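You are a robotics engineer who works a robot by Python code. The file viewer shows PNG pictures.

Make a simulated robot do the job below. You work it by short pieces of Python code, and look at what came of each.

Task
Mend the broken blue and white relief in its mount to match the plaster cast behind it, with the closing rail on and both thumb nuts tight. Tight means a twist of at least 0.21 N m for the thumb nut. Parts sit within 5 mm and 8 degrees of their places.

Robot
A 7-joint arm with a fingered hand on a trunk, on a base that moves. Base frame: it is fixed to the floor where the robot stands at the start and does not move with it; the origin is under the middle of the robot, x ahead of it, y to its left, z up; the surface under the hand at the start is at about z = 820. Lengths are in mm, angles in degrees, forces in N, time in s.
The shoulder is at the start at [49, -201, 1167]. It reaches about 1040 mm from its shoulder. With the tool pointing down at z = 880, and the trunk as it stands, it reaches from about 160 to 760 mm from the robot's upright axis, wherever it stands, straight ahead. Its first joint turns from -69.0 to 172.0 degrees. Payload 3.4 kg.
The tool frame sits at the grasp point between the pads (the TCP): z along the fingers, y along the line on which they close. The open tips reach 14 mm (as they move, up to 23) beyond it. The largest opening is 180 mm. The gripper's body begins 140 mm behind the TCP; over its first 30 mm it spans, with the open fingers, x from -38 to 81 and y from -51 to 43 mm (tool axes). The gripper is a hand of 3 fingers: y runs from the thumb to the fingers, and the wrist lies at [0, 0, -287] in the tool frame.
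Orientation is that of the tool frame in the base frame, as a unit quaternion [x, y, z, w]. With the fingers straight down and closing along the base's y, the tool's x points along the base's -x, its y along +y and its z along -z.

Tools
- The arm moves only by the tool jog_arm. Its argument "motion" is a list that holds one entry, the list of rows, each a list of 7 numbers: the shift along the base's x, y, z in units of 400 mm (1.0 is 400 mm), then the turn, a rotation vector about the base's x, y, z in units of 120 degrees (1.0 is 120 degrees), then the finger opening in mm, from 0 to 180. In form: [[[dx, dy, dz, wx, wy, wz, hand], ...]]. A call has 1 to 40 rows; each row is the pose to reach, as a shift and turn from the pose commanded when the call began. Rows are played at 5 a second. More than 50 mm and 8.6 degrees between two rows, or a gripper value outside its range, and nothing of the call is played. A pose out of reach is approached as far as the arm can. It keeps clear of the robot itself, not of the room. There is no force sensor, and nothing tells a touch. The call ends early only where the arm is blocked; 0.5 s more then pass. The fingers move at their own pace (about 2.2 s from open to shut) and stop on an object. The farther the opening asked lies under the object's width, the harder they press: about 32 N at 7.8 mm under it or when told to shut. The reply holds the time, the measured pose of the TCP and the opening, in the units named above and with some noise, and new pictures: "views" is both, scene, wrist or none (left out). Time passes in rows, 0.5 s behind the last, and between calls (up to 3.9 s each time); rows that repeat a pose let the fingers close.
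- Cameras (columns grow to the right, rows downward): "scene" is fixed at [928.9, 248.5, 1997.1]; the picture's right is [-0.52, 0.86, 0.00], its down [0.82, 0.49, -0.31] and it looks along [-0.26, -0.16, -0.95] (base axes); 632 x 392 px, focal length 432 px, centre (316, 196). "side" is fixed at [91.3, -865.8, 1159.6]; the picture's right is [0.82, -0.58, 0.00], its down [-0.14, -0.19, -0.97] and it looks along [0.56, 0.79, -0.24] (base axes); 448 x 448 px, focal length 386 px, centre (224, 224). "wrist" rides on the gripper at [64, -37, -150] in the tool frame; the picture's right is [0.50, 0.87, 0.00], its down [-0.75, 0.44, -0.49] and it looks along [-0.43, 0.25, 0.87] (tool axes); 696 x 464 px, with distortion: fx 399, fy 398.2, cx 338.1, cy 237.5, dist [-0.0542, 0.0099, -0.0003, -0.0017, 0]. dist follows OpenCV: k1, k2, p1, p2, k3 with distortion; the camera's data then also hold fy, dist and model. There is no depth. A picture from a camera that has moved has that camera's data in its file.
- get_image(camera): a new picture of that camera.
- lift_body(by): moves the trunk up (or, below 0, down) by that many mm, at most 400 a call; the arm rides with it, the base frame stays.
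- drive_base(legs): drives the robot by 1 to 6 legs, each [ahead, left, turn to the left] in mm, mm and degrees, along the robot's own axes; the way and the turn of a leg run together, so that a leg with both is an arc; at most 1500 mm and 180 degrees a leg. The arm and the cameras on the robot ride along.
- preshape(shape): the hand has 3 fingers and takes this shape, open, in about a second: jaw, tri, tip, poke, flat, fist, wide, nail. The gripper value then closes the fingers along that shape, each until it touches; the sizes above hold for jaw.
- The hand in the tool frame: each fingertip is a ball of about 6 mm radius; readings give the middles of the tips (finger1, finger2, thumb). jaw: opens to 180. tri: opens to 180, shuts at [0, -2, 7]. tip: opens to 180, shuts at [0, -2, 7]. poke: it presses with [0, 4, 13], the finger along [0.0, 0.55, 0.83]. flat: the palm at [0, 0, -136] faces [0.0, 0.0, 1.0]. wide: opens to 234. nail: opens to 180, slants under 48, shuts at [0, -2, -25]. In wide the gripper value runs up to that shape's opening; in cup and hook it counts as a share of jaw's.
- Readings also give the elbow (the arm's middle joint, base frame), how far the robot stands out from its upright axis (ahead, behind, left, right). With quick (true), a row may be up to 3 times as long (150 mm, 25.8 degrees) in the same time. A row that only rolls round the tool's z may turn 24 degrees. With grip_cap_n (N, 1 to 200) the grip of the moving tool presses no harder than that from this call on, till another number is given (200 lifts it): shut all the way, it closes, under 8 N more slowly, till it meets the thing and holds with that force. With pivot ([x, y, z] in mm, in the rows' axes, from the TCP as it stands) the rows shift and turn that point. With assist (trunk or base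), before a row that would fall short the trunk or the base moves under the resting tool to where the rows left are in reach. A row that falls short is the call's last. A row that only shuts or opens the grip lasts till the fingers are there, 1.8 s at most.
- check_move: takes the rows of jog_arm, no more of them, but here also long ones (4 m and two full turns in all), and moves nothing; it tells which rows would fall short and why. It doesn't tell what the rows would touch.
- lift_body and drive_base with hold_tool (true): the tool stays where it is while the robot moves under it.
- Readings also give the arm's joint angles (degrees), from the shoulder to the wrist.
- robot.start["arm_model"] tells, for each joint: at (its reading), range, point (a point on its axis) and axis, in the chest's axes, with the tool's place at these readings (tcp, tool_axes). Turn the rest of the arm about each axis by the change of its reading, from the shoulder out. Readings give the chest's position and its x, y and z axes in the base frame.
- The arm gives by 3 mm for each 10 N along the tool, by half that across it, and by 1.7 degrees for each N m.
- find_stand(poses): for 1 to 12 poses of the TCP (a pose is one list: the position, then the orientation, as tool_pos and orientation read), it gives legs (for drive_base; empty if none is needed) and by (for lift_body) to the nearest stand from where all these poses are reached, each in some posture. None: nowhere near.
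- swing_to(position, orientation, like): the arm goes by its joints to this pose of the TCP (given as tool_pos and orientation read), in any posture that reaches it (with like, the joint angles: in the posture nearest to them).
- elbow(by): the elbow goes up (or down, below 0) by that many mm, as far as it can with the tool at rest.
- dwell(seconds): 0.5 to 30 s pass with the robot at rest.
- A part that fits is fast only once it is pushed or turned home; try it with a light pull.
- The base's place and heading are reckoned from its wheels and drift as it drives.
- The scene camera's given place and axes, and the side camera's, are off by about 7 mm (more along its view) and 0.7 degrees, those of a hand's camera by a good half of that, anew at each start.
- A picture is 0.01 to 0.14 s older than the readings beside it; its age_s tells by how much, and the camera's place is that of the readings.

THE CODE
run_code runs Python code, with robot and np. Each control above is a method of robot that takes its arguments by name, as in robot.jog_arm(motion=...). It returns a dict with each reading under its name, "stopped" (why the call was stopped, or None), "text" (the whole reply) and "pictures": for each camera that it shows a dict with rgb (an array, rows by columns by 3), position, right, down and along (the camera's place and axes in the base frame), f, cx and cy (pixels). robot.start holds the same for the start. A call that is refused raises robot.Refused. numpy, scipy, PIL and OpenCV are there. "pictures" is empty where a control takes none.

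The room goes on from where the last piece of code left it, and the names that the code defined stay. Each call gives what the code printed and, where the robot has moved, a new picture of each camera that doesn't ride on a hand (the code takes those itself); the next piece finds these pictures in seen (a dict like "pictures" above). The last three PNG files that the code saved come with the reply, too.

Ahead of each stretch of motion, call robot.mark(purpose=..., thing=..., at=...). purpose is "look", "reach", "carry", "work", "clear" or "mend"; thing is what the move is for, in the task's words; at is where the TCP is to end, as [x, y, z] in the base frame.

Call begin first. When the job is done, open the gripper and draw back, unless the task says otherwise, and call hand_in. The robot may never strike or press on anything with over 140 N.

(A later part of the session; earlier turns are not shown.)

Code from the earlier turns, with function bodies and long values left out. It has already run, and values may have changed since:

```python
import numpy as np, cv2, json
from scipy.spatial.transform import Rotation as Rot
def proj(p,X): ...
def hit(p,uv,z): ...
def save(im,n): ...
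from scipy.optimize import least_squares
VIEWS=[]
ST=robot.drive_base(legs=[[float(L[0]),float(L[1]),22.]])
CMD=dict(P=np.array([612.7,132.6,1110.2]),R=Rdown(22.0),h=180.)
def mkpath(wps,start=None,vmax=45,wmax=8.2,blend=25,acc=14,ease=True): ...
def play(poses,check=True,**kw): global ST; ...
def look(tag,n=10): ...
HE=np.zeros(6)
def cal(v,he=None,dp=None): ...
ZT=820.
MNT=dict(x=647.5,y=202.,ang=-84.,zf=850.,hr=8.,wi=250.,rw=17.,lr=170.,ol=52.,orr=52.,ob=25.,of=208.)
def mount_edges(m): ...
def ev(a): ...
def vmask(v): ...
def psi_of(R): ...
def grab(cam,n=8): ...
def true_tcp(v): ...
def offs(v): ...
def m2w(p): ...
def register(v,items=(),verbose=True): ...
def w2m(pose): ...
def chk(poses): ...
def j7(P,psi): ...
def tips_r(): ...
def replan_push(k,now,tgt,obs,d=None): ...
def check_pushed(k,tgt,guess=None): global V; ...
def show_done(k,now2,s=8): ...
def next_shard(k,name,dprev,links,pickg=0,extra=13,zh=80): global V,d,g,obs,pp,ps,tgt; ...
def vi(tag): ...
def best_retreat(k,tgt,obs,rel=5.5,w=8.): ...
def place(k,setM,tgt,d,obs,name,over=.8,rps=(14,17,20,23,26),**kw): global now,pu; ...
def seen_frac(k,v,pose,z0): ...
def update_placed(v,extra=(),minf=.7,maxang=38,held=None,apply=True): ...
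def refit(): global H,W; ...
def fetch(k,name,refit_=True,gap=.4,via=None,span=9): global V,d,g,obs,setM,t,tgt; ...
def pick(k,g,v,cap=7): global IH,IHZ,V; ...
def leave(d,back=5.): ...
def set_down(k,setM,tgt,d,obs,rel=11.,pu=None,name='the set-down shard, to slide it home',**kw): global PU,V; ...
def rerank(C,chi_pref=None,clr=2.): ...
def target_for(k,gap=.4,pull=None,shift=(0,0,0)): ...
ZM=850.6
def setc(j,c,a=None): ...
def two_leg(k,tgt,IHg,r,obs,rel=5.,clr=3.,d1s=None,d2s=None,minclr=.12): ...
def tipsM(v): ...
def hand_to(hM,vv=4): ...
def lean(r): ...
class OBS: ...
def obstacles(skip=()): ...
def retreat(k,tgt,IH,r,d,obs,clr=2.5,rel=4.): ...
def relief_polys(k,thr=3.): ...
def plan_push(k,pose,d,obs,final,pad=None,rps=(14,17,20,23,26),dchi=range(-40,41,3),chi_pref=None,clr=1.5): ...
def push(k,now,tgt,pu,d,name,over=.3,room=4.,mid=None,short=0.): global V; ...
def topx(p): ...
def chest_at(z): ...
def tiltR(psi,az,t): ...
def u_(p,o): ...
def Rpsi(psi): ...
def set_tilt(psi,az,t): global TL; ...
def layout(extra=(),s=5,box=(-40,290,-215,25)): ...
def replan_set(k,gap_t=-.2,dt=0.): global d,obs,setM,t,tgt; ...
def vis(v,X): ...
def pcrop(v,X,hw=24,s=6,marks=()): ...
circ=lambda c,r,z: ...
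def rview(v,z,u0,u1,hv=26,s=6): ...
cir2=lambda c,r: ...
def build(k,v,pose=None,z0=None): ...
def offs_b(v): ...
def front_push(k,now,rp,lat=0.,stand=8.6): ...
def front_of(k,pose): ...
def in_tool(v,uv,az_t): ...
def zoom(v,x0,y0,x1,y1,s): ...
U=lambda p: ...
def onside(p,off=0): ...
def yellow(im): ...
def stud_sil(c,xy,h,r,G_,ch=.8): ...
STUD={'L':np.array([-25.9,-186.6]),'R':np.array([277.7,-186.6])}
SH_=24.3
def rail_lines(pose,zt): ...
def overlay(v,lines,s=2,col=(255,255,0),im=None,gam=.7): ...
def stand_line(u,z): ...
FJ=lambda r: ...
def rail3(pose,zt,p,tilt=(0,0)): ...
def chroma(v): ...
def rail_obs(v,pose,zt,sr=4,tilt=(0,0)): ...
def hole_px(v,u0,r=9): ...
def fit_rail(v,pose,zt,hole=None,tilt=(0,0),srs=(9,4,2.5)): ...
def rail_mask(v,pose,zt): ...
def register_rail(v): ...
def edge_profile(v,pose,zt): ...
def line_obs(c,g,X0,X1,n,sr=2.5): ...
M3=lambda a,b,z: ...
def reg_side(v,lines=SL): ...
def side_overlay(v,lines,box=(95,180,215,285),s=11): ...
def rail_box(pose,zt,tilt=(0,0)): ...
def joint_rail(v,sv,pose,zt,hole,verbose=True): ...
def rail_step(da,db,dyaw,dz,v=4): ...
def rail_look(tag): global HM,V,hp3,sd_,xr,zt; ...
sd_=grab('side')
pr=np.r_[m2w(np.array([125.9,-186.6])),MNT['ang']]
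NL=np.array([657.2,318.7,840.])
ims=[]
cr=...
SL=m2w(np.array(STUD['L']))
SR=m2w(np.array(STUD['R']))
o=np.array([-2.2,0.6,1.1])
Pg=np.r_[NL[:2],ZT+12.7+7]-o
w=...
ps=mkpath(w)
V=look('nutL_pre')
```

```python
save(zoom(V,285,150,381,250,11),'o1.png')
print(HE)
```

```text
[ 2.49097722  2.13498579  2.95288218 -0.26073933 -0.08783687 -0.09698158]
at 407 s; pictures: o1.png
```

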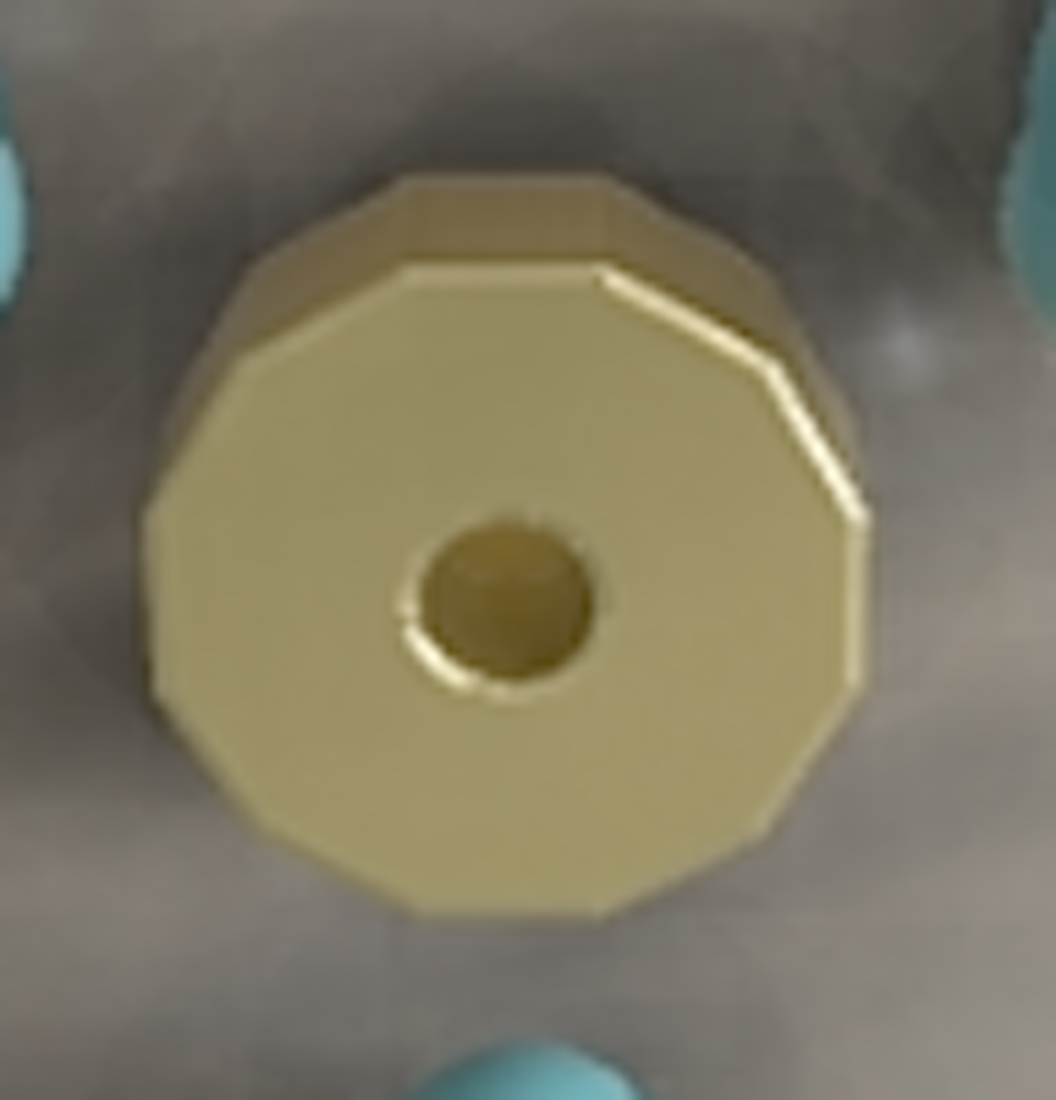

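```python
NUT=dict(R=14.4,th=11.,H=18.3,rh=3.5)
def nut_pts(x,N=None):
    """x: top centre xyz, phase, tilt x, tilt y (deg)"""
    N=N or NUT; Rt=Rot.from_rotvec([x[4],x[5],0],degrees=True); e=np.c_[ev(x[3]+np.arange(13)*30.),np.zeros(13)]
    top=x[:3]+Rt.apply(N['R']*e+[0,0,-.4]); bot=x[:3]+Rt.apply(N['R']*e+[0,0,-N['th']]); hole=x[:3]+Rt.apply(np.c_[N['rh']*ev(np.arange(13)*30.),np.full(13,-.5)])
    return top,bot,hole,Rt
def nut_bottom(x): return x[:3]+Rot.from_rotvec([x[4],x[5],0],degrees=True).apply([0,0,-NUT['H']])
def nut_obs(v,x,sr,N=None):
    c=cal(v); g=v['rgb'].astype(np.float32); top,bot,hole,Rt=nut_pts(x,N); O=[]; teal=cv2.dilate((((g[...,2]-g[...,0])>18)&((g[...,1]-g[...,0])>18)).astype(np.uint8),np.ones((3,3),np.uint8))
    for k,(Pn,fs) in enumerate(((top,[(.12,.5),(.5,.88)]),(bot,[(.12,.5),(.5,.88)]),(hole,[(0,1)]))):
        for i in range(12):
            nrm=Rt.apply(np.r_[ev(x[3]+i*30+15),0]); facing=nrm@(c['position']-(top[i]+top[i+1])/2)/np.linalg.norm(c['position']-x[:3])
            if k==1 and facing<.2: continue
            if k==0 and facing>-.02: continue
            for f0,f1 in fs:
                f=np.linspace(f0,f1,6); u=proj(c,Pn[i]+f[:,None]*(Pn[i+1]-Pn[i])); t=u[-1]-u[0]; t/=np.linalg.norm(t); nn=np.array([-t[1],t[0]]); ss=np.arange(-sr-1,sr+1.01,.25)
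                S=(u[:,None]+ss[None,:,None]*nn).astype(np.float32)
                if cv2.remap(teal,S[...,0],S[...,1],cv2.INTER_NEAREST).any(): continue
                pr=cv2.remap(g,S[...,0],S[...,1],cv2.INTER_CUBIC).mean(0)
                if k<2: pr=np.c_[(pr[:,1]-pr[:,2])*2,pr.mean(1)]
                gr=np.linalg.norm(pr[6:]-pr[:-6],axis=1); s2=ss[3:-3]; j=np.argmax(gr*np.exp(-.5*(s2/(sr*.9))**2))
                while 0<j<len(gr)-1 and max(gr[j-1],gr[j+1])>gr[j]: j+=1 if gr[j+1]>gr[j-1] else -1
                if j in(0,len(gr)-1) or gr[j]<7: continue
                off=s2[j]+.25*.5*(gr[j-1]-gr[j+1])/(gr[j-1]-2*gr[j]+gr[j+1]); fm=f.mean()
                O.append((k,i,fm,proj(c,Pn[i]+fm*(Pn[i+1]-Pn[i]))+off*nn,nn))
    return O
def nut_res(c,x,O,N=None):
    Pn=nut_pts(x,N); X=np.array([Pn[k][i]+f*(Pn[k][i+1]-Pn[k][i]) for k,i,f,_,_ in O]); e=((proj(c,X)-np.array([o[3] for o in O]))*np.array([o[4] for o in O])).sum(1)/.3
    return np.sign(e)*np.sqrt(2*np.log1p(e*e/2))*np.array([1 if o[0]<2 else .5 for o in O])
def fit_nut(v,x0,sig=(5,5,3,30,2,2),srs=(5,3,2,1.5),phases=(0,10,20),verbose=True):
    c=cal(v); best=None; x0=np.array(x0,float)
    for ph in phases:
        x=x0.copy(); x[3]+=ph
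        for sr in srs:
            O=nut_obs(v,x,sr)
            if len(O)<8: break
            s=least_squares(lambda y:np.r_[nut_res(c,y,O),(y-x0)/np.array(sig)],x); x=s.x
        else:
            sc=(s.fun[:-6]**2).sum()-1.0*len(O)
            if best is None or sc<best[0]: best=(sc,x,len(O),np.median(np.abs(s.fun[:-6]))*.3,np.sqrt(np.diag(np.linalg.inv(s.jac.T@s.jac))))
    if verbose: print('nut',best[1].round(2),'n',best[2],'med',best[3].round(2),'sd',best[4].round(2))
    return best[1]
def nut_crop(v,x,extra=(),hw=56,s=9):
    top,bot,hole,_=nut_pts(x); return pcrop(v,x[:3]-[0,0,6],hw=hw,s=s,marks=[(top,(255,0,0)),(bot,(0,255,0)),(hole,(255,0,0))]+list(extra))
c=cal(V); h0=hit(c,np.array([285+508/11-.5,150+603/11-.5]),839.8); print(h0)
x=np.r_[h0,350+15,0,0]
for it in range(3):
    O=nut_obs(V,x,3 if it==0 else 2)
    s=least_squares(lambda y:nut_res(c,np.r_[y[0],y[1],839.8,y[2],0,0],O,dict(R=y[3],th=y[4],rh=y[5])),[x[0],x[1],x[3],NUT['R'],NUT['th'],NUT['rh']]); x=np.r_[s.x[:2],839.8,s.x[2],0,0]; NUT.update(R=s.x[3],th=s.x[4],rh=s.x[5]); print(s.x.round(2),len(O),np.median(np.abs(s.fun))*.3)
xn=fit_nut(V,x); P,R=true_tcp(V); print('in tool',R.inv().apply(xn[:3]-P).round(2)); save(nut_crop(V,xn),'o1.png')
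```

```text
[657.59381183 316.87954265 839.8       ]
[657.73 316.85 365.28  14.06  10.23   3.42] 32 0.07127396744344841
[657.74 316.85 365.48  14.07  10.23   3.42] 32 0.07703788888537662
[657.74 316.84 365.47  14.07  10.24   3.42] 32 0.06518017265346072
nut [6.5781e+02 3.1681e+02 8.3986e+02 3.6559e+02 5.8000e-01 9.0000e-01] n 32 med 0.04 sd [0.16 0.07 0.33 1.32 0.94 0.91]
in tool [-0.64 -0.73  2.82]
at 407 s; pictures: o1.png
```

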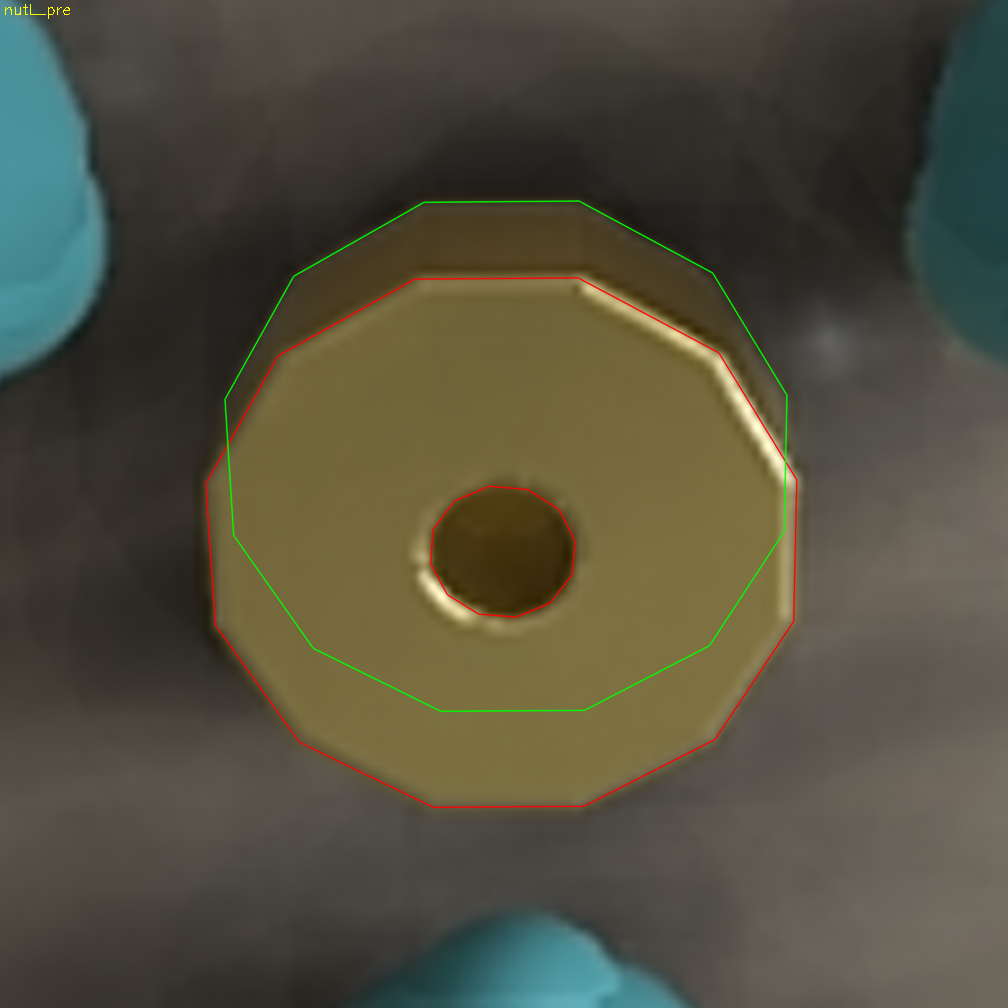

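```python
Pg2=CMD['P']+np.r_[xn[:2]-true_tcp(V)[0][:2],-.6]*[.6,.6,1]
robot.mark(purpose='reach',thing='left thumb nut',at=list(Pg2))
play([(Pg2,CMD['R'],36.),(Pg2,CMD['R'],29.),(Pg2,CMD['R'],20.)],grip_cap_n=12)
V=look('nutL_grip'); register(V); xn=fit_nut(V,xn,phases=(0,)); P,R=true_tcp(V); print('in tool',R.inv().apply(xn[:3]-P).round(2),ST['fingertips'])
assert 22<ST['width']<31
ZS=ZM+SH_
Ph=np.r_[SL,ZS+34+20.6]-np.array([-1,1.2,1.2])
robot.mark(purpose='carry',thing='left thumb nut',at=list(Ph-[0,0,38]))
w=[dict(P=CMD['P']+[0,0,78],v=26,b=30),dict(P=Ph,R=Rpsi(385),v=40)]
ps=mkpath(w); print(len(ps),chk(ps)); print(np.array([np.r_[p[0],w2m(np.r_[p[0][:2],0])[:2],psi_of(p[1])%360,p[2]] for p in ps]).round(0))
play(ps)
INH=R.inv().apply(xn[:3]-P); PH=xn[3]-psi_of(R)
V=look('nutL_over'); P,R=true_tcp(V); xn=fit_nut(V,np.r_[P+R.apply(INH),psi_of(R)+PH,0,0],phases=(0,)); print('in tool',R.inv().apply(xn[:3]-P).round(2))
save(overlay(V,[circ(SL,2.9,ZS),circ(SL,2.9,ZM+12)]+list(mount_edges(MNT).values()),col=(255,0,0)),'o1.png')
```

```text
t 408.7 rows 3 cmd [659.4 317.5 839.5] err [-3.1 -0.3  0.5] [ 0.2  0.3 -0.1] w 27.8 q [  78   26  -82   76 -103   89 -159] chest [105.5, 146.5, 1230.0] 
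reg n 6 ['OL'] med 0.04 dp [-0.05  0.5  -0.25  0.    0.01  0.01] offs [-2.25  1.52  0.3 ] -0.07
nut [6.5811e+02 3.1816e+02 8.3917e+02 3.6745e+02 1.2000e-01 1.5500e+00] n 23 med 0.05 sd [0.21 0.09 0.43 1.77 1.14 1.21]
in tool [-1.3  -0.07  0.65] [[14.1, 7.6, 5.8], [-15.0, 9.6, 6.6], [0.3, -17.6, 6.0]]
11 ok
[[ 659.  318.  851. -116.   21.  350.   20.]
 [ 659.  318.  874. -116.   21.  350.   20.]
 [ 658.  317.  898. -115.   20.  350.   20.]
 [ 649.  312.  914. -111.   10.  352.   20.]
 [ 622.  297.  920.  -98.  -18.  357.   20.]
 [ 588.  278.  921.  -83.  -54.    3.   20.]
 [ 554.  259.  923.  -67.  -89.    9.   20.]
 [ 520.  240.  925.  -51. -125.   15.   20.]
 [ 489.  223.  927.  -37. -157.   20.   20.]
 [ 469.  212.  928.  -28. -177.   24.   20.]
 [ 462.  208.  928.  -25. -186.   25.   20.]]
t 411.4 rows 11 cmd [461.6 208.1 928.3] err [0.  1.1 0.5] [ 0.1  0.2 -0.3] w 27.0 q [  82   41  -79  122  -95   97 -163] chest [105.3, 146.7, 1229.9] 
nut [ 4.6408e+02  2.0938e+02  9.2714e+02  4.0259e+02 -1.0000e+00  8.9000e-01] n 23 med 0.07 sd [0.22 0.13 0.47 1.99 1.31 1.23]
in tool [-2.35  0.64  2.74]
at 411 s; pictures: scene, side, o1.png
```

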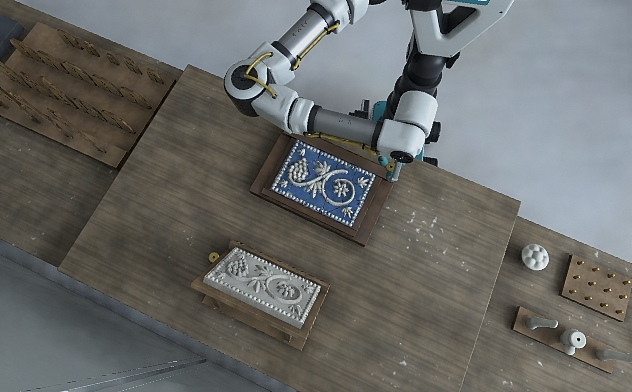

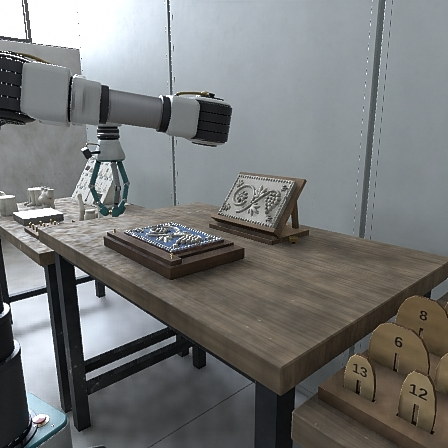

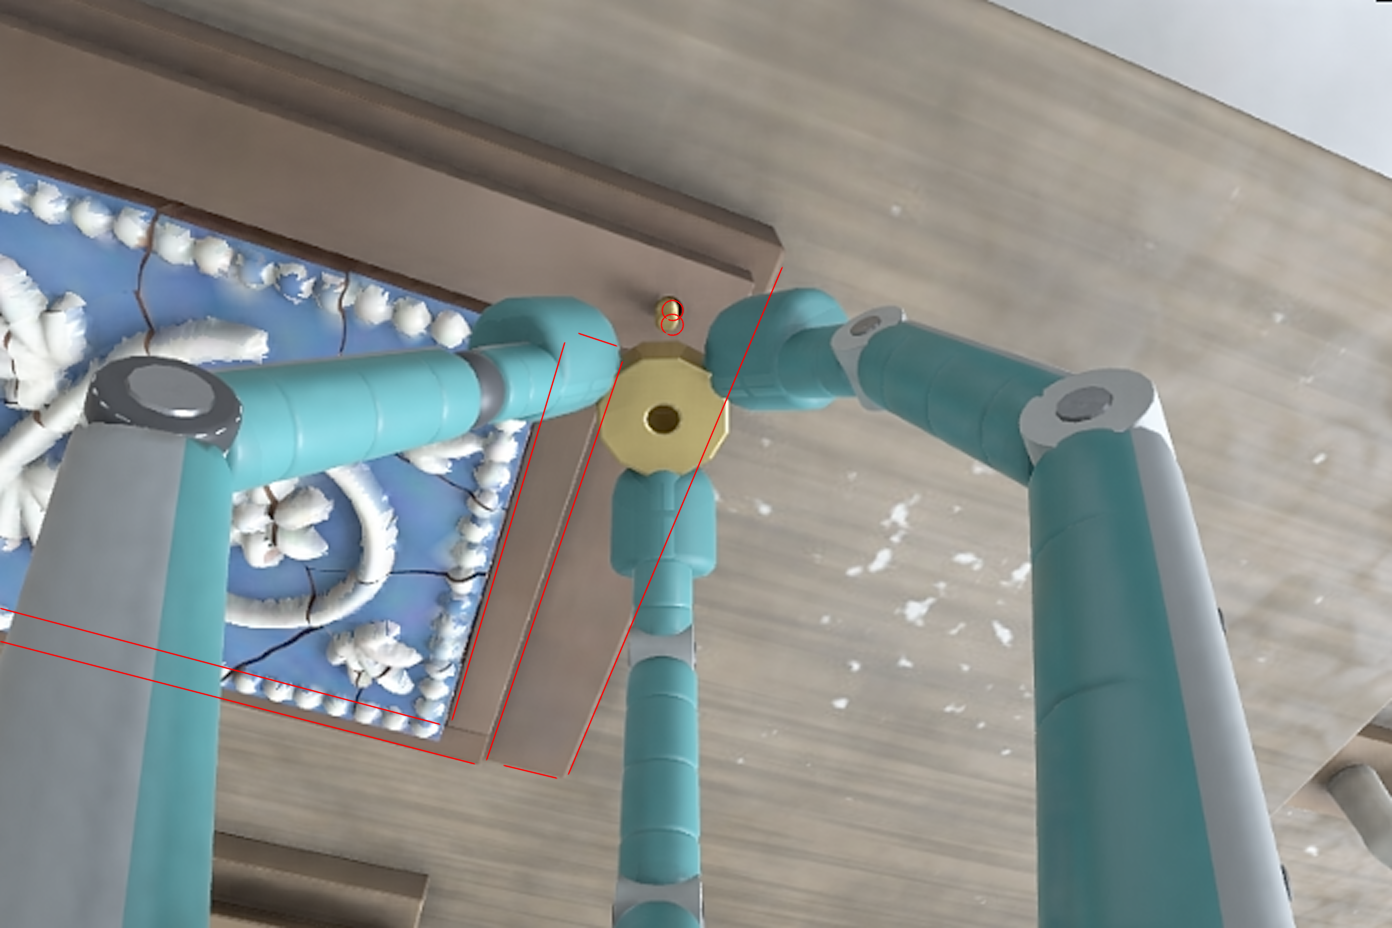

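```python
Vg=VIEWS[vi('nutL_grip')]
def rail_occ(v):
    m=vmask(v).copy(); return m
m0=vmask(V).copy(); V['mask']=m0|rail_mask(V,pr,ZM+12); register(V); V['mask']=m0
a=zoom(Vg,285,140,381,250,7); b=zoom(V,285,140,381,250,7)
save(np.hstack([a,b]),'o1.png')
P,R=true_tcp(V); xn=fit_nut(V,np.r_[P+R.apply(INH),psi_of(R)+PH,0,0],phases=(0,)); print('in tool',R.inv().apply(xn[:3]-P).round(2),ST['fingertips'])
save(pcrop(V,np.r_[SL,ZS],hw=24,s=16,marks=[(circ(SL,2.9,ZS),(255,0,0)),(circ(SL,2.9,ZM+12),(0,255,0))]),'o2.png')
dp=sd_['dp']; sd_=grab('side',16); sd_['dp']=dp
top,bot,hole,_=nut_pts(xn); nb=nut_bottom(xn)
save(side_overlay(sd_,[(top,(255,0,0)),(bot,(0,255,0)),(circ(nb[:2],7,nb[2]),(0,255,255)),(circ(SL,2.9,ZS),(255,0,0))],box=(90,195,135,240),s=22),'o3.png')
```

```text
reg n 43 ['Bout', 'Lout', 'OB1', 'OF', 'OL'] med 0.12 dp [ 0.88  1.84 -0.13  0.09  0.02 -0.08] offs [0.99 2.71 1.47] -0.35
nut [ 4.6494e+02  2.1120e+02  9.2707e+02  4.0244e+02 -1.0300e+00  8.2000e-01] n 23 med 0.08 sd [0.22 0.13 0.47 2.   1.31 1.23]
in tool [-2.33  0.62  2.68] [[14.1, 7.6, 5.8], [-15.0, 9.6, 6.6], [0.3, -17.6, 6.0]]
at 411 s; pictures: o1.png, o2.png, o3.png
```

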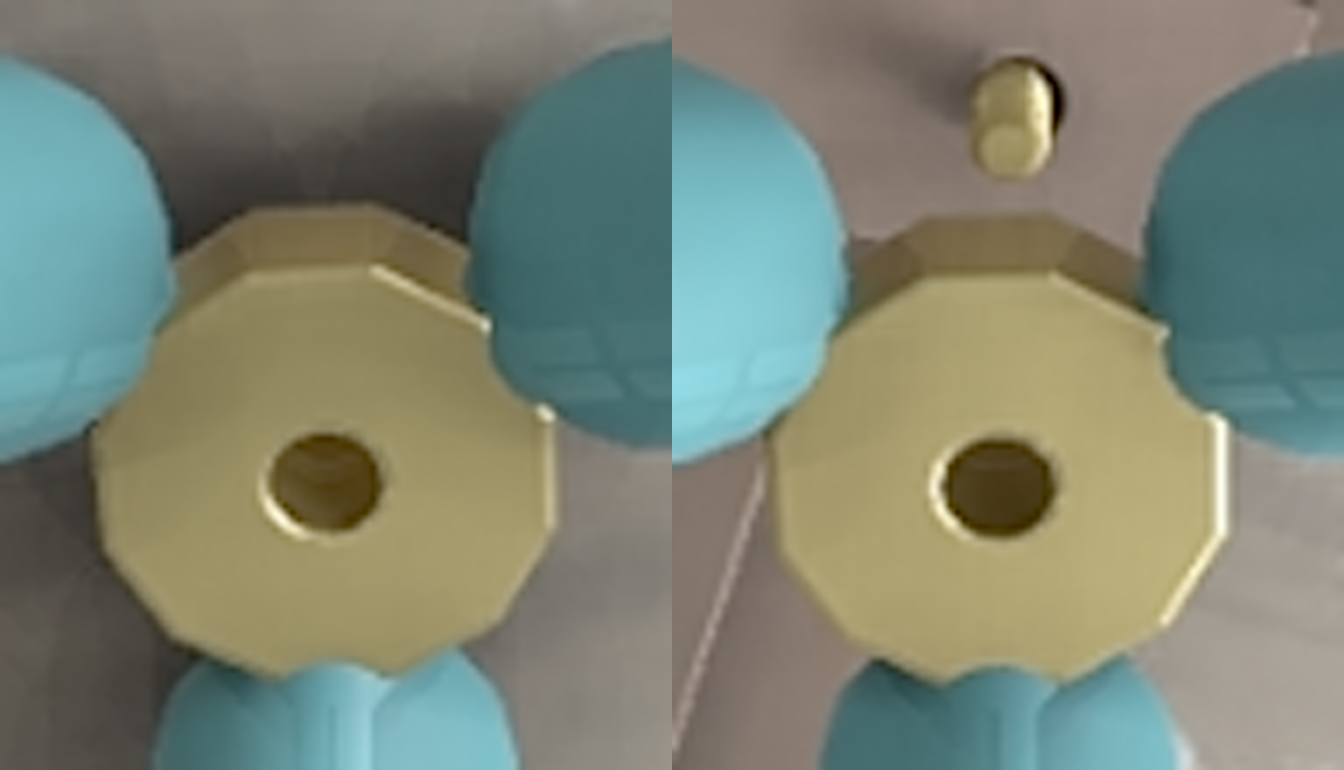

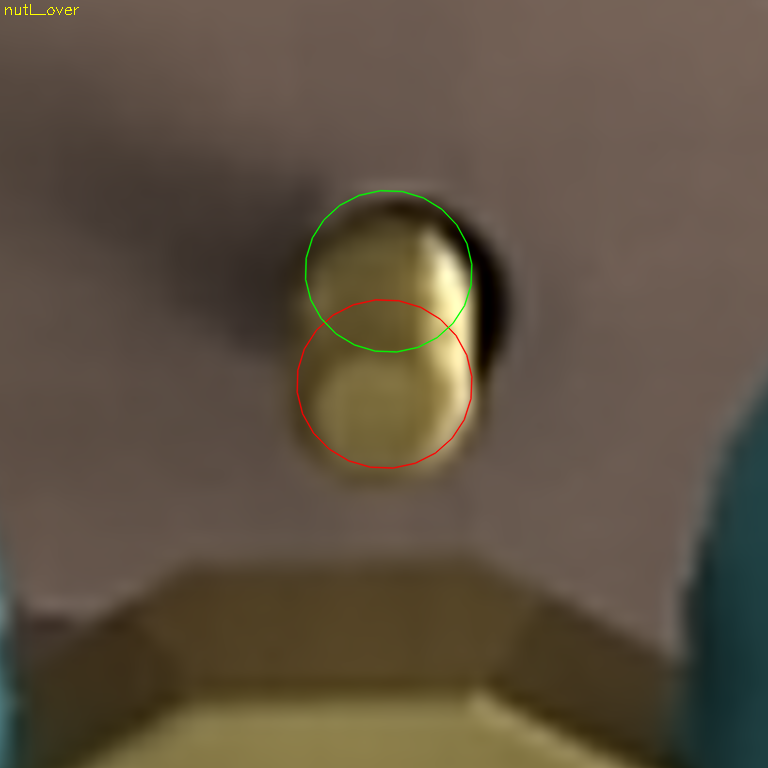

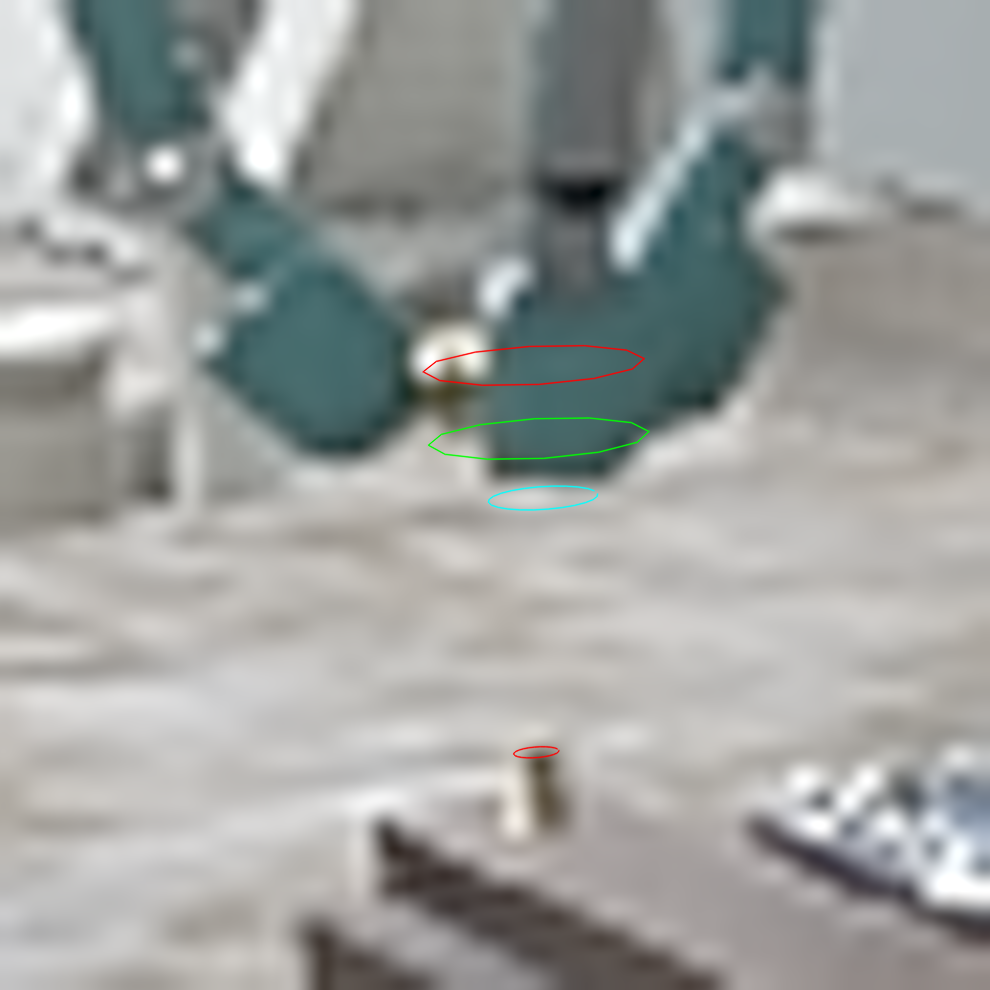

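```python
def nut_inhand(v,zin,x0=None,verbose=True):
    P,R=true_tcp(v); X=P+R.apply([INH[0],INH[1],zin]); x=fit_nut(v,np.r_[X,psi_of(R)+PH,0,0],sig=(5,5,.03,30,1.5,1.5),phases=(0,),verbose=verbose)
    if verbose: print('in tool',R.inv().apply(x[:3]-P).round(2),'phase in hand',round((x[3]-psi_of(R))%30,1),'hole px',proj(cal(v),x[:3]).round(2))
    return x
xg=nut_inhand(Vg,.5); xn=nut_inhand(V,.5)
st=hit(cal(V),proj(cal(V),np.r_[SL,ZS])+np.array([-5,20])/16,ZS); print('stud seen',st,SL)
tg=.6*st[:2]+.4*SL; d=tg-xn[:2]; print('d',d, 'gap',xn[2]-NUT['H']-ZS)
P1=CMD['P']+np.r_[d,-(xn[2]-NUT['H']-ZS-1.5)]
robot.mark(purpose='carry',thing='left thumb nut',at=list(P1-[0,0,4]))
ps=mkpath([dict(P=np.r_[P1[:2],P1[2]+14],v=16,b=6),dict(P=P1,v=8)]); play(ps)
def reg_m(v):
    m0=vmask(v).copy(); v['mask']=m0|rail_mask(v,pr,ZM+12)|rail_mask(v,pr+[0,0,180],ZM+12); register(v); v['mask']=m0
V=look('nutL_low'); reg_m(V); xn=nut_inhand(V,.5); print('nut-stud',(xn[:2]-tg).round(2),'gap',round(xn[2]-NUT['H']-ZS,2))
def side_nut(xn,S,box=(90,205,135,250),s=22):
    global sd_
    dp=sd_['dp']; sd_=grab('side',16); sd_['dp']=dp; top,bot,hole,_=nut_pts(xn); nb=nut_bottom(xn)
    return side_overlay(sd_,[(top,(255,0,0)),(circ(nb[:2],7,nb[2]),(0,255,255)),(circ(S,2.9,ZS),(255,0,0))],box=box,s=s)
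save(side_nut(xn,SL),'o2.png'); save(overlay(V,list(mount_edges(MNT).values()),col=(255,0,0)),'o1.png')
```

```text
nut [ 6.5799e+02  3.1819e+02  8.3932e+02  3.6744e+02 -8.0000e-02  8.9000e-01] n 23 med 0.06 sd [0.1  0.07 0.03 1.76 1.04 1.09]
in tool [-1.2  -0.12  0.5 ] phase in hand 17.5 hole px [331.13 208.98]
nut [ 4.6398e+02  2.1080e+02  9.2926e+02  3.9947e+02 -5.8000e-01  7.1000e-01] n 23 med 0.13 sd [0.1  0.09 0.03 1.17 1.09 1.1 ]
in tool [-1.4   0.13  0.5 ] phase in hand 14.8 hole px [331.42 209.64]
stud seen [461.28474824 209.42143371 874.9       ] [460.58852624 209.28842108]
d [-2.97342101 -1.43231954] gap 36.05747629114376
t 412.7 rows 4 cmd [458.6 206.7 893.7] err [-1.7  1.2  0.1] [ 0.1 -0.   0.1] w 27.2 q [  78   41  -82  122 -100   95 -163] chest [105.2, 146.7, 1229.9] 
reg n 38 ['Bout', 'Lout', 'OB1', 'OF', 'OL'] med 0.1 dp [-0.37  0.34 -0.61  0.06  0.06 -0.08] offs [-0.88  3.33  1.12] 0.09
nut [ 4.5941e+02  2.0988e+02  8.9436e+02  4.0054e+02 -3.0000e-01  5.3000e-01] n 23 med 0.07 sd [0.1  0.09 0.03 1.41 1.1  1.08]
in tool [-1.68  0.03  0.5 ] phase in hand 15.5 hole px [330.89 210.06]
nut-stud [-1.6   0.51] gap 1.16
at 413 s; pictures: scene, side, o2.png, o1.png
```

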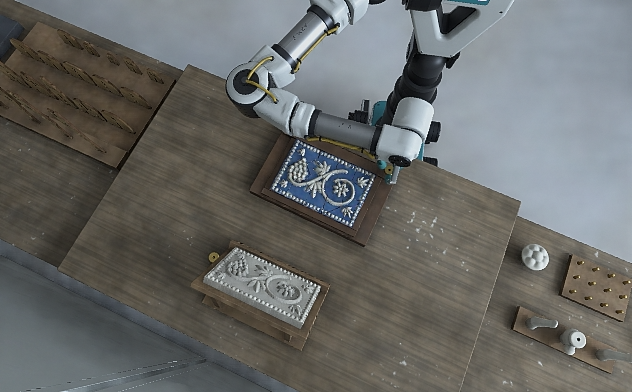

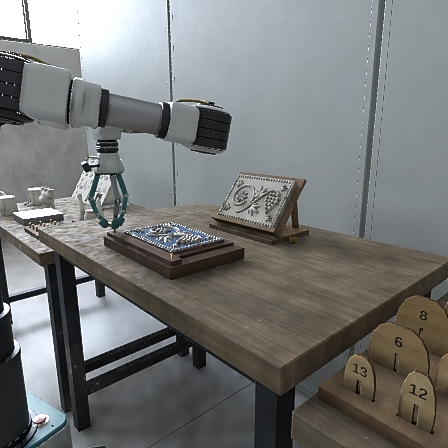

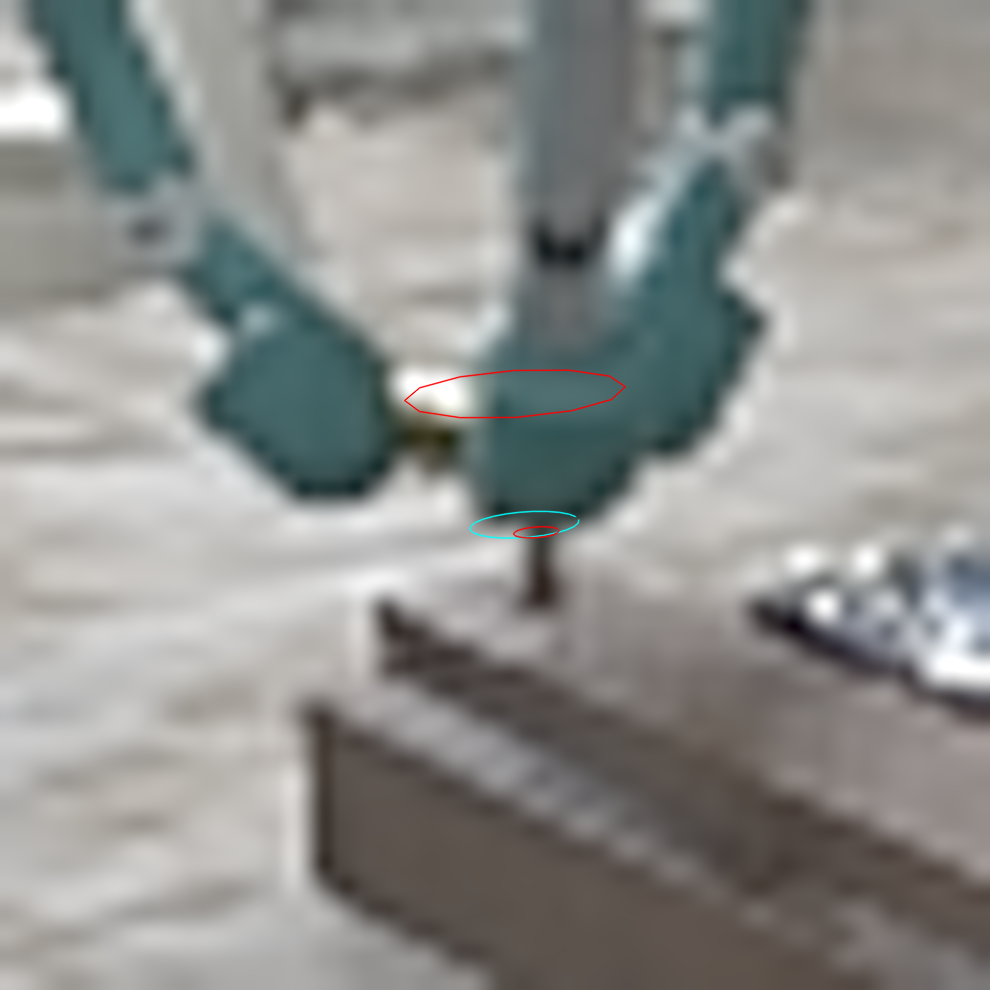

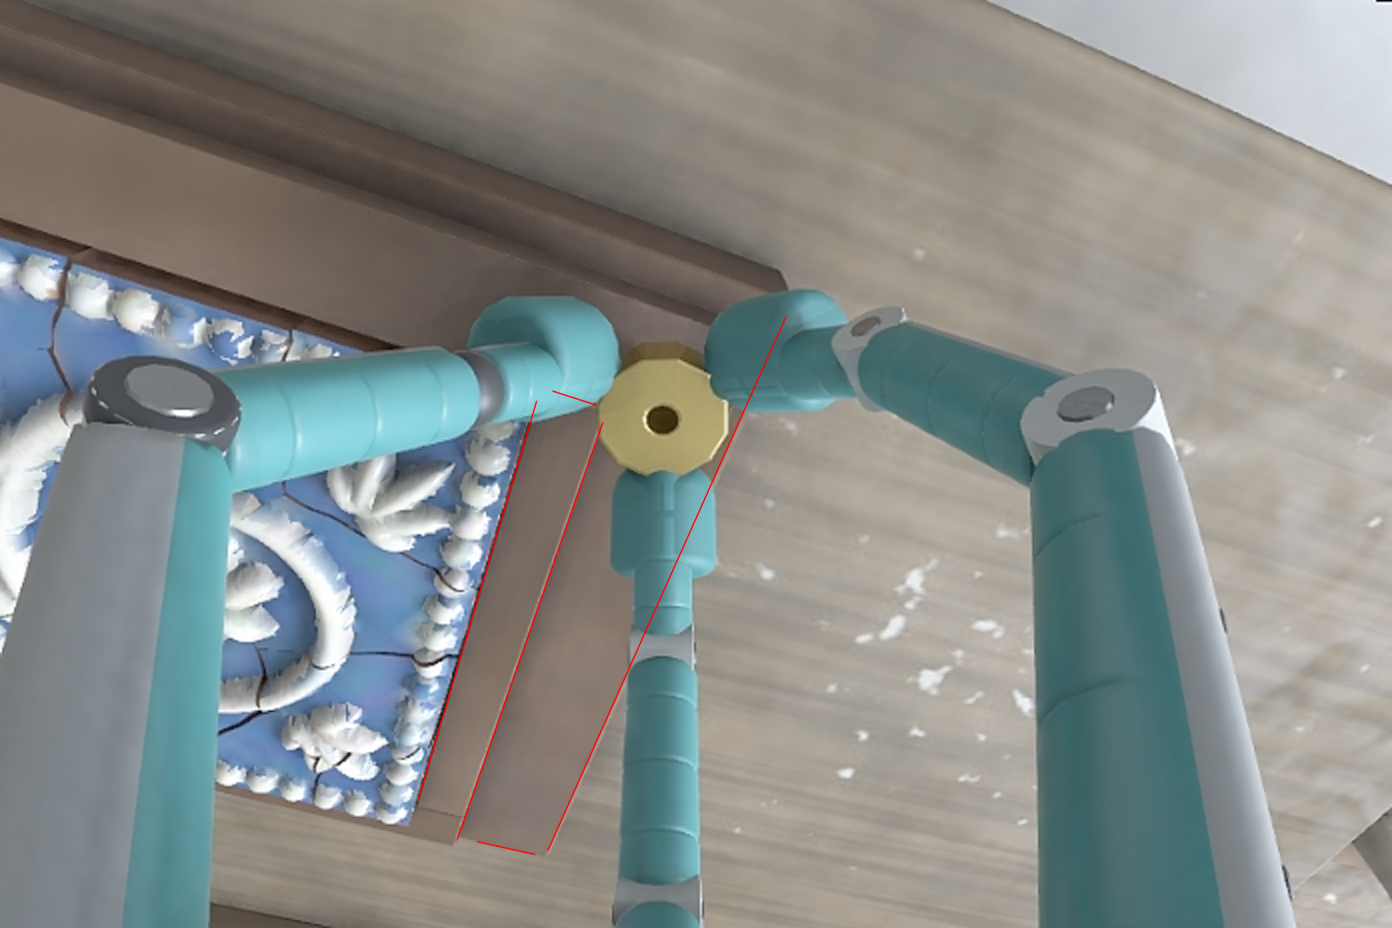

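```python
P1=CMD['P']+np.r_[tg-xn[:2],-.3]
play([(P1,CMD['R'],20.)])
V=look('nutL_low2'); reg_m(V); xn=nut_inhand(V,.5); dd=tg-xn[:2]; print('nut-stud',(-dd).round(2),'gap',round(xn[2]-NUT['H']-ZS,2))
if np.linalg.norm(dd)<1.2:
    P2=CMD['P']+np.r_[dd*.8,0]
    play([(P2-[0,0,1.3],CMD['R'],20.),(P2-[0,0,2.8],CMD['R'],20.),(P2-[0,0,4.2],CMD['R'],20.)])
    V=look('nutL_on'); reg_m(V); xn=nut_inhand(V,.5); print('nut-stud',(xn[:2]-tg).round(2),'gap',round(xn[2]-NUT['H']-ZS,2),ST['fingertips'])
save(side_nut(xn,SL),'o2.png'); save(np.hstack([zoom(VIEWS[vi('nutL_low')],285,150,381,250,7),zoom(V,285,150,381,250,7)]),'o1.png')
```

```text
t 413.3 rows 1 cmd [460.2 206.1 893.4] err [-3.5  1.9 -0.3] [ 0.2 -0.   0.1] w 27.4 q [  78   41  -82  122 -100   95 -163] chest [105.2, 146.6, 1229.9] 
reg n 38 ['Bout', 'Lout', 'OB1', 'OF', 'OL'] med 0.12 dp [ 0.33  0.74  0.48  0.08 -0.04 -0.02] offs [-1.39  2.78  0.75] 0.09
nut [ 4.6052e+02  2.0885e+02  8.9369e+02  3.9999e+02 -4.1000e-01  1.1000e-01] n 23 med 0.08 sd [0.09 0.09 0.03 1.62 1.11 1.09]
in tool [-1.7   0.07  0.5 ] phase in hand 14.9 hole px [330.92 210.14]
nut-stud [-0.49 -0.52] gap 0.49
t 414.2 rows 3 cmd [460.6 206.6 889.2] err [-2.8  0.9  1. ] [ 0.2 -0.   0.1] w 27.4 q [  78   41  -82  122 -100   94 -164] chest [105.3, 146.7, 1229.9] 
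reg n 38 ['Bout', 'Lout', 'OB1', 'OF', 'OL'] med 0.1 dp [ 0.56  1.01  0.63  0.08 -0.05 -0.04] offs [-1.3   2.91  0.84] 0.12
nut [ 4.6123e+02  2.0958e+02  8.8958e+02  4.0082e+02 -2.7000e-01  3.1000e-01] n 23 med 0.09 sd [0.09 0.09 0.03 1.37 1.13 1.06]
in tool [-1.92  0.27  0.5 ] phase in hand 15.7 hole px [331.09 210.76]
nut-stud [0.22 0.21] gap -3.62 [[12.7, 9.0, 6.4], [-15.5, 9.5, 6.2], [0.3, -17.6, 6.0]]
at 414 s; pictures: scene, side, o2.png, o1.png
```

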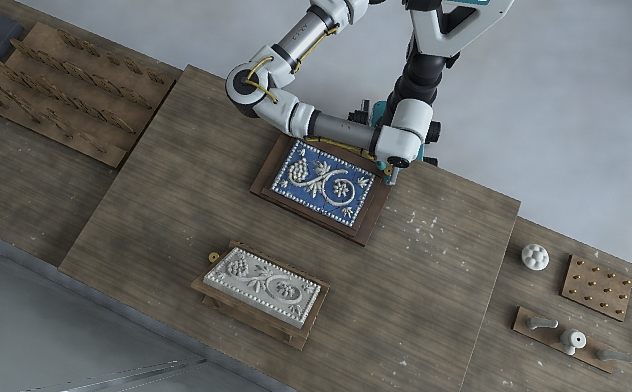

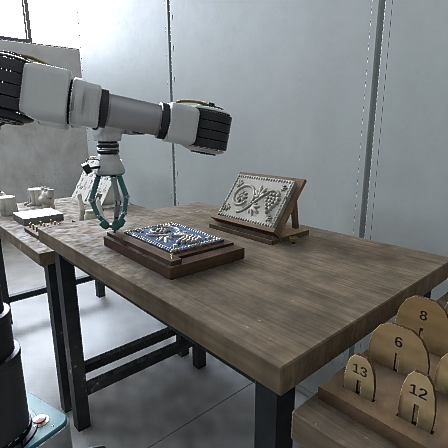

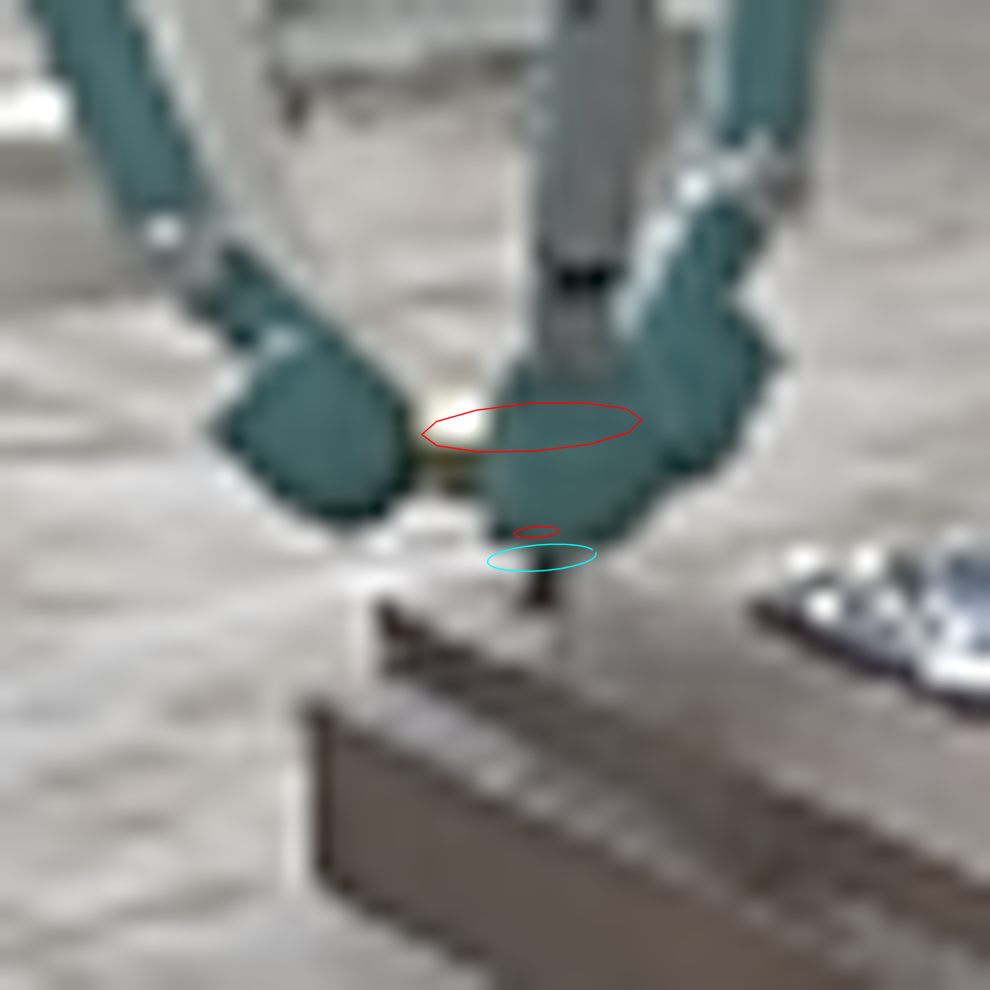

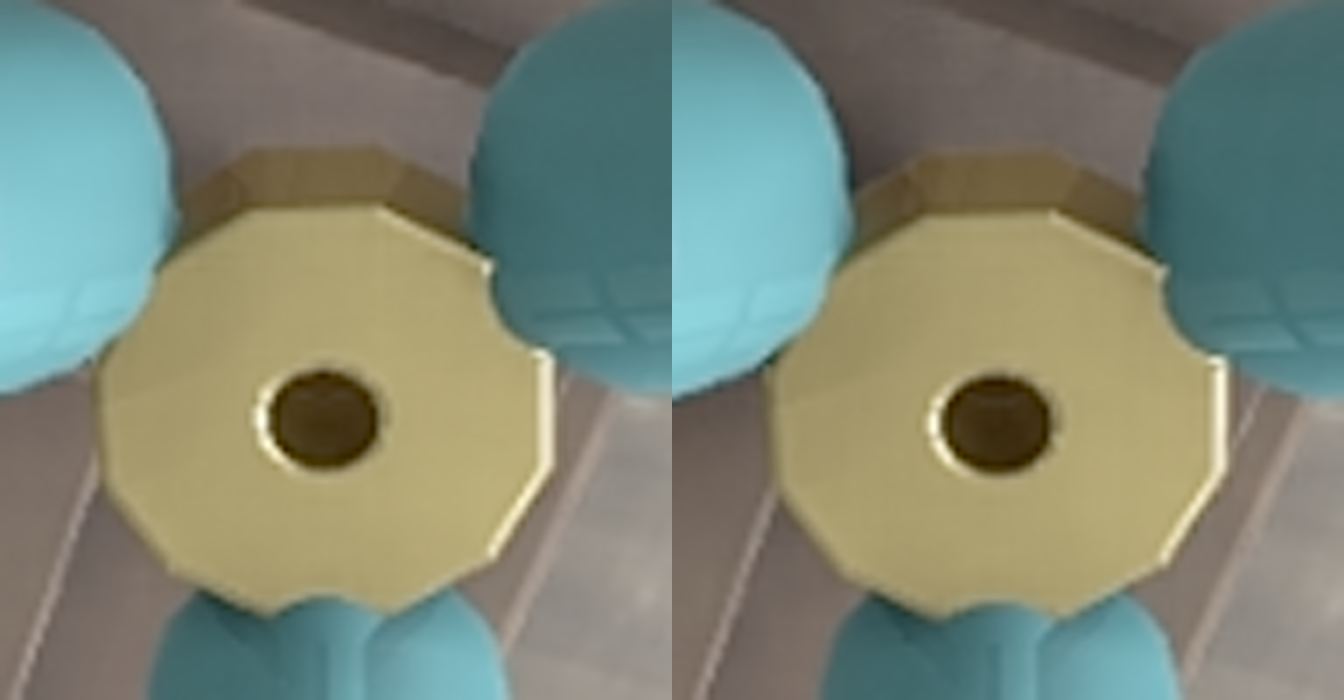

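```python
P2=CMD['P'].copy(); play([(P2-[0,0,1.5],CMD['R'],20.),(P2-[0,0,3.],CMD['R'],20.)])
V=look('nutL_on2'); reg_m(V); xn=nut_inhand(V,.5); print('nut-stud',(xn[:2]-tg).round(2),'gap',round(xn[2]-NUT['H']-ZS,2),ST['fingertips'])
save(side_nut(xn,SL),'o2.png'); save(np.hstack([zoom(VIEWS[vi('nutL_on')],285,150,381,250,7),zoom(V,285,150,381,250,7)]),'o1.png')
```

```text
t 415.0 rows 2 cmd [460.6 206.6 886.2] err [-1.8  1.4  0.6] [ 0.2 -0.   0.1] w 27.4 q [  78   41  -82  122 -100   94 -164] chest [105.4, 146.7, 1229.9] 
reg n 36 ['Bout', 'Lout', 'OB1', 'OF', 'OL'] med 0.12 dp [ 0.18  0.53 -0.34  0.05  0.04 -0.03] offs [-1.39  3.27  0.97] 0.08
nut [ 4.6122e+02  2.0999e+02  8.8671e+02  4.0032e+02 -6.1000e-01 -2.0000e-02] n 23 med 0.08 sd [0.09 0.08 0.03 1.57 1.12 1.08]
in tool [-1.99  0.32  0.5 ] phase in hand 15.2 hole px [331.12 210.96]
nut-stud [0.21 0.62] gap -6.49 [[12.7, 9.0, 6.4], [-15.5, 9.5, 6.2], [0.3, -17.6, 6.0]]
at 415 s; pictures: scene, side, o2.png, o1.png
```

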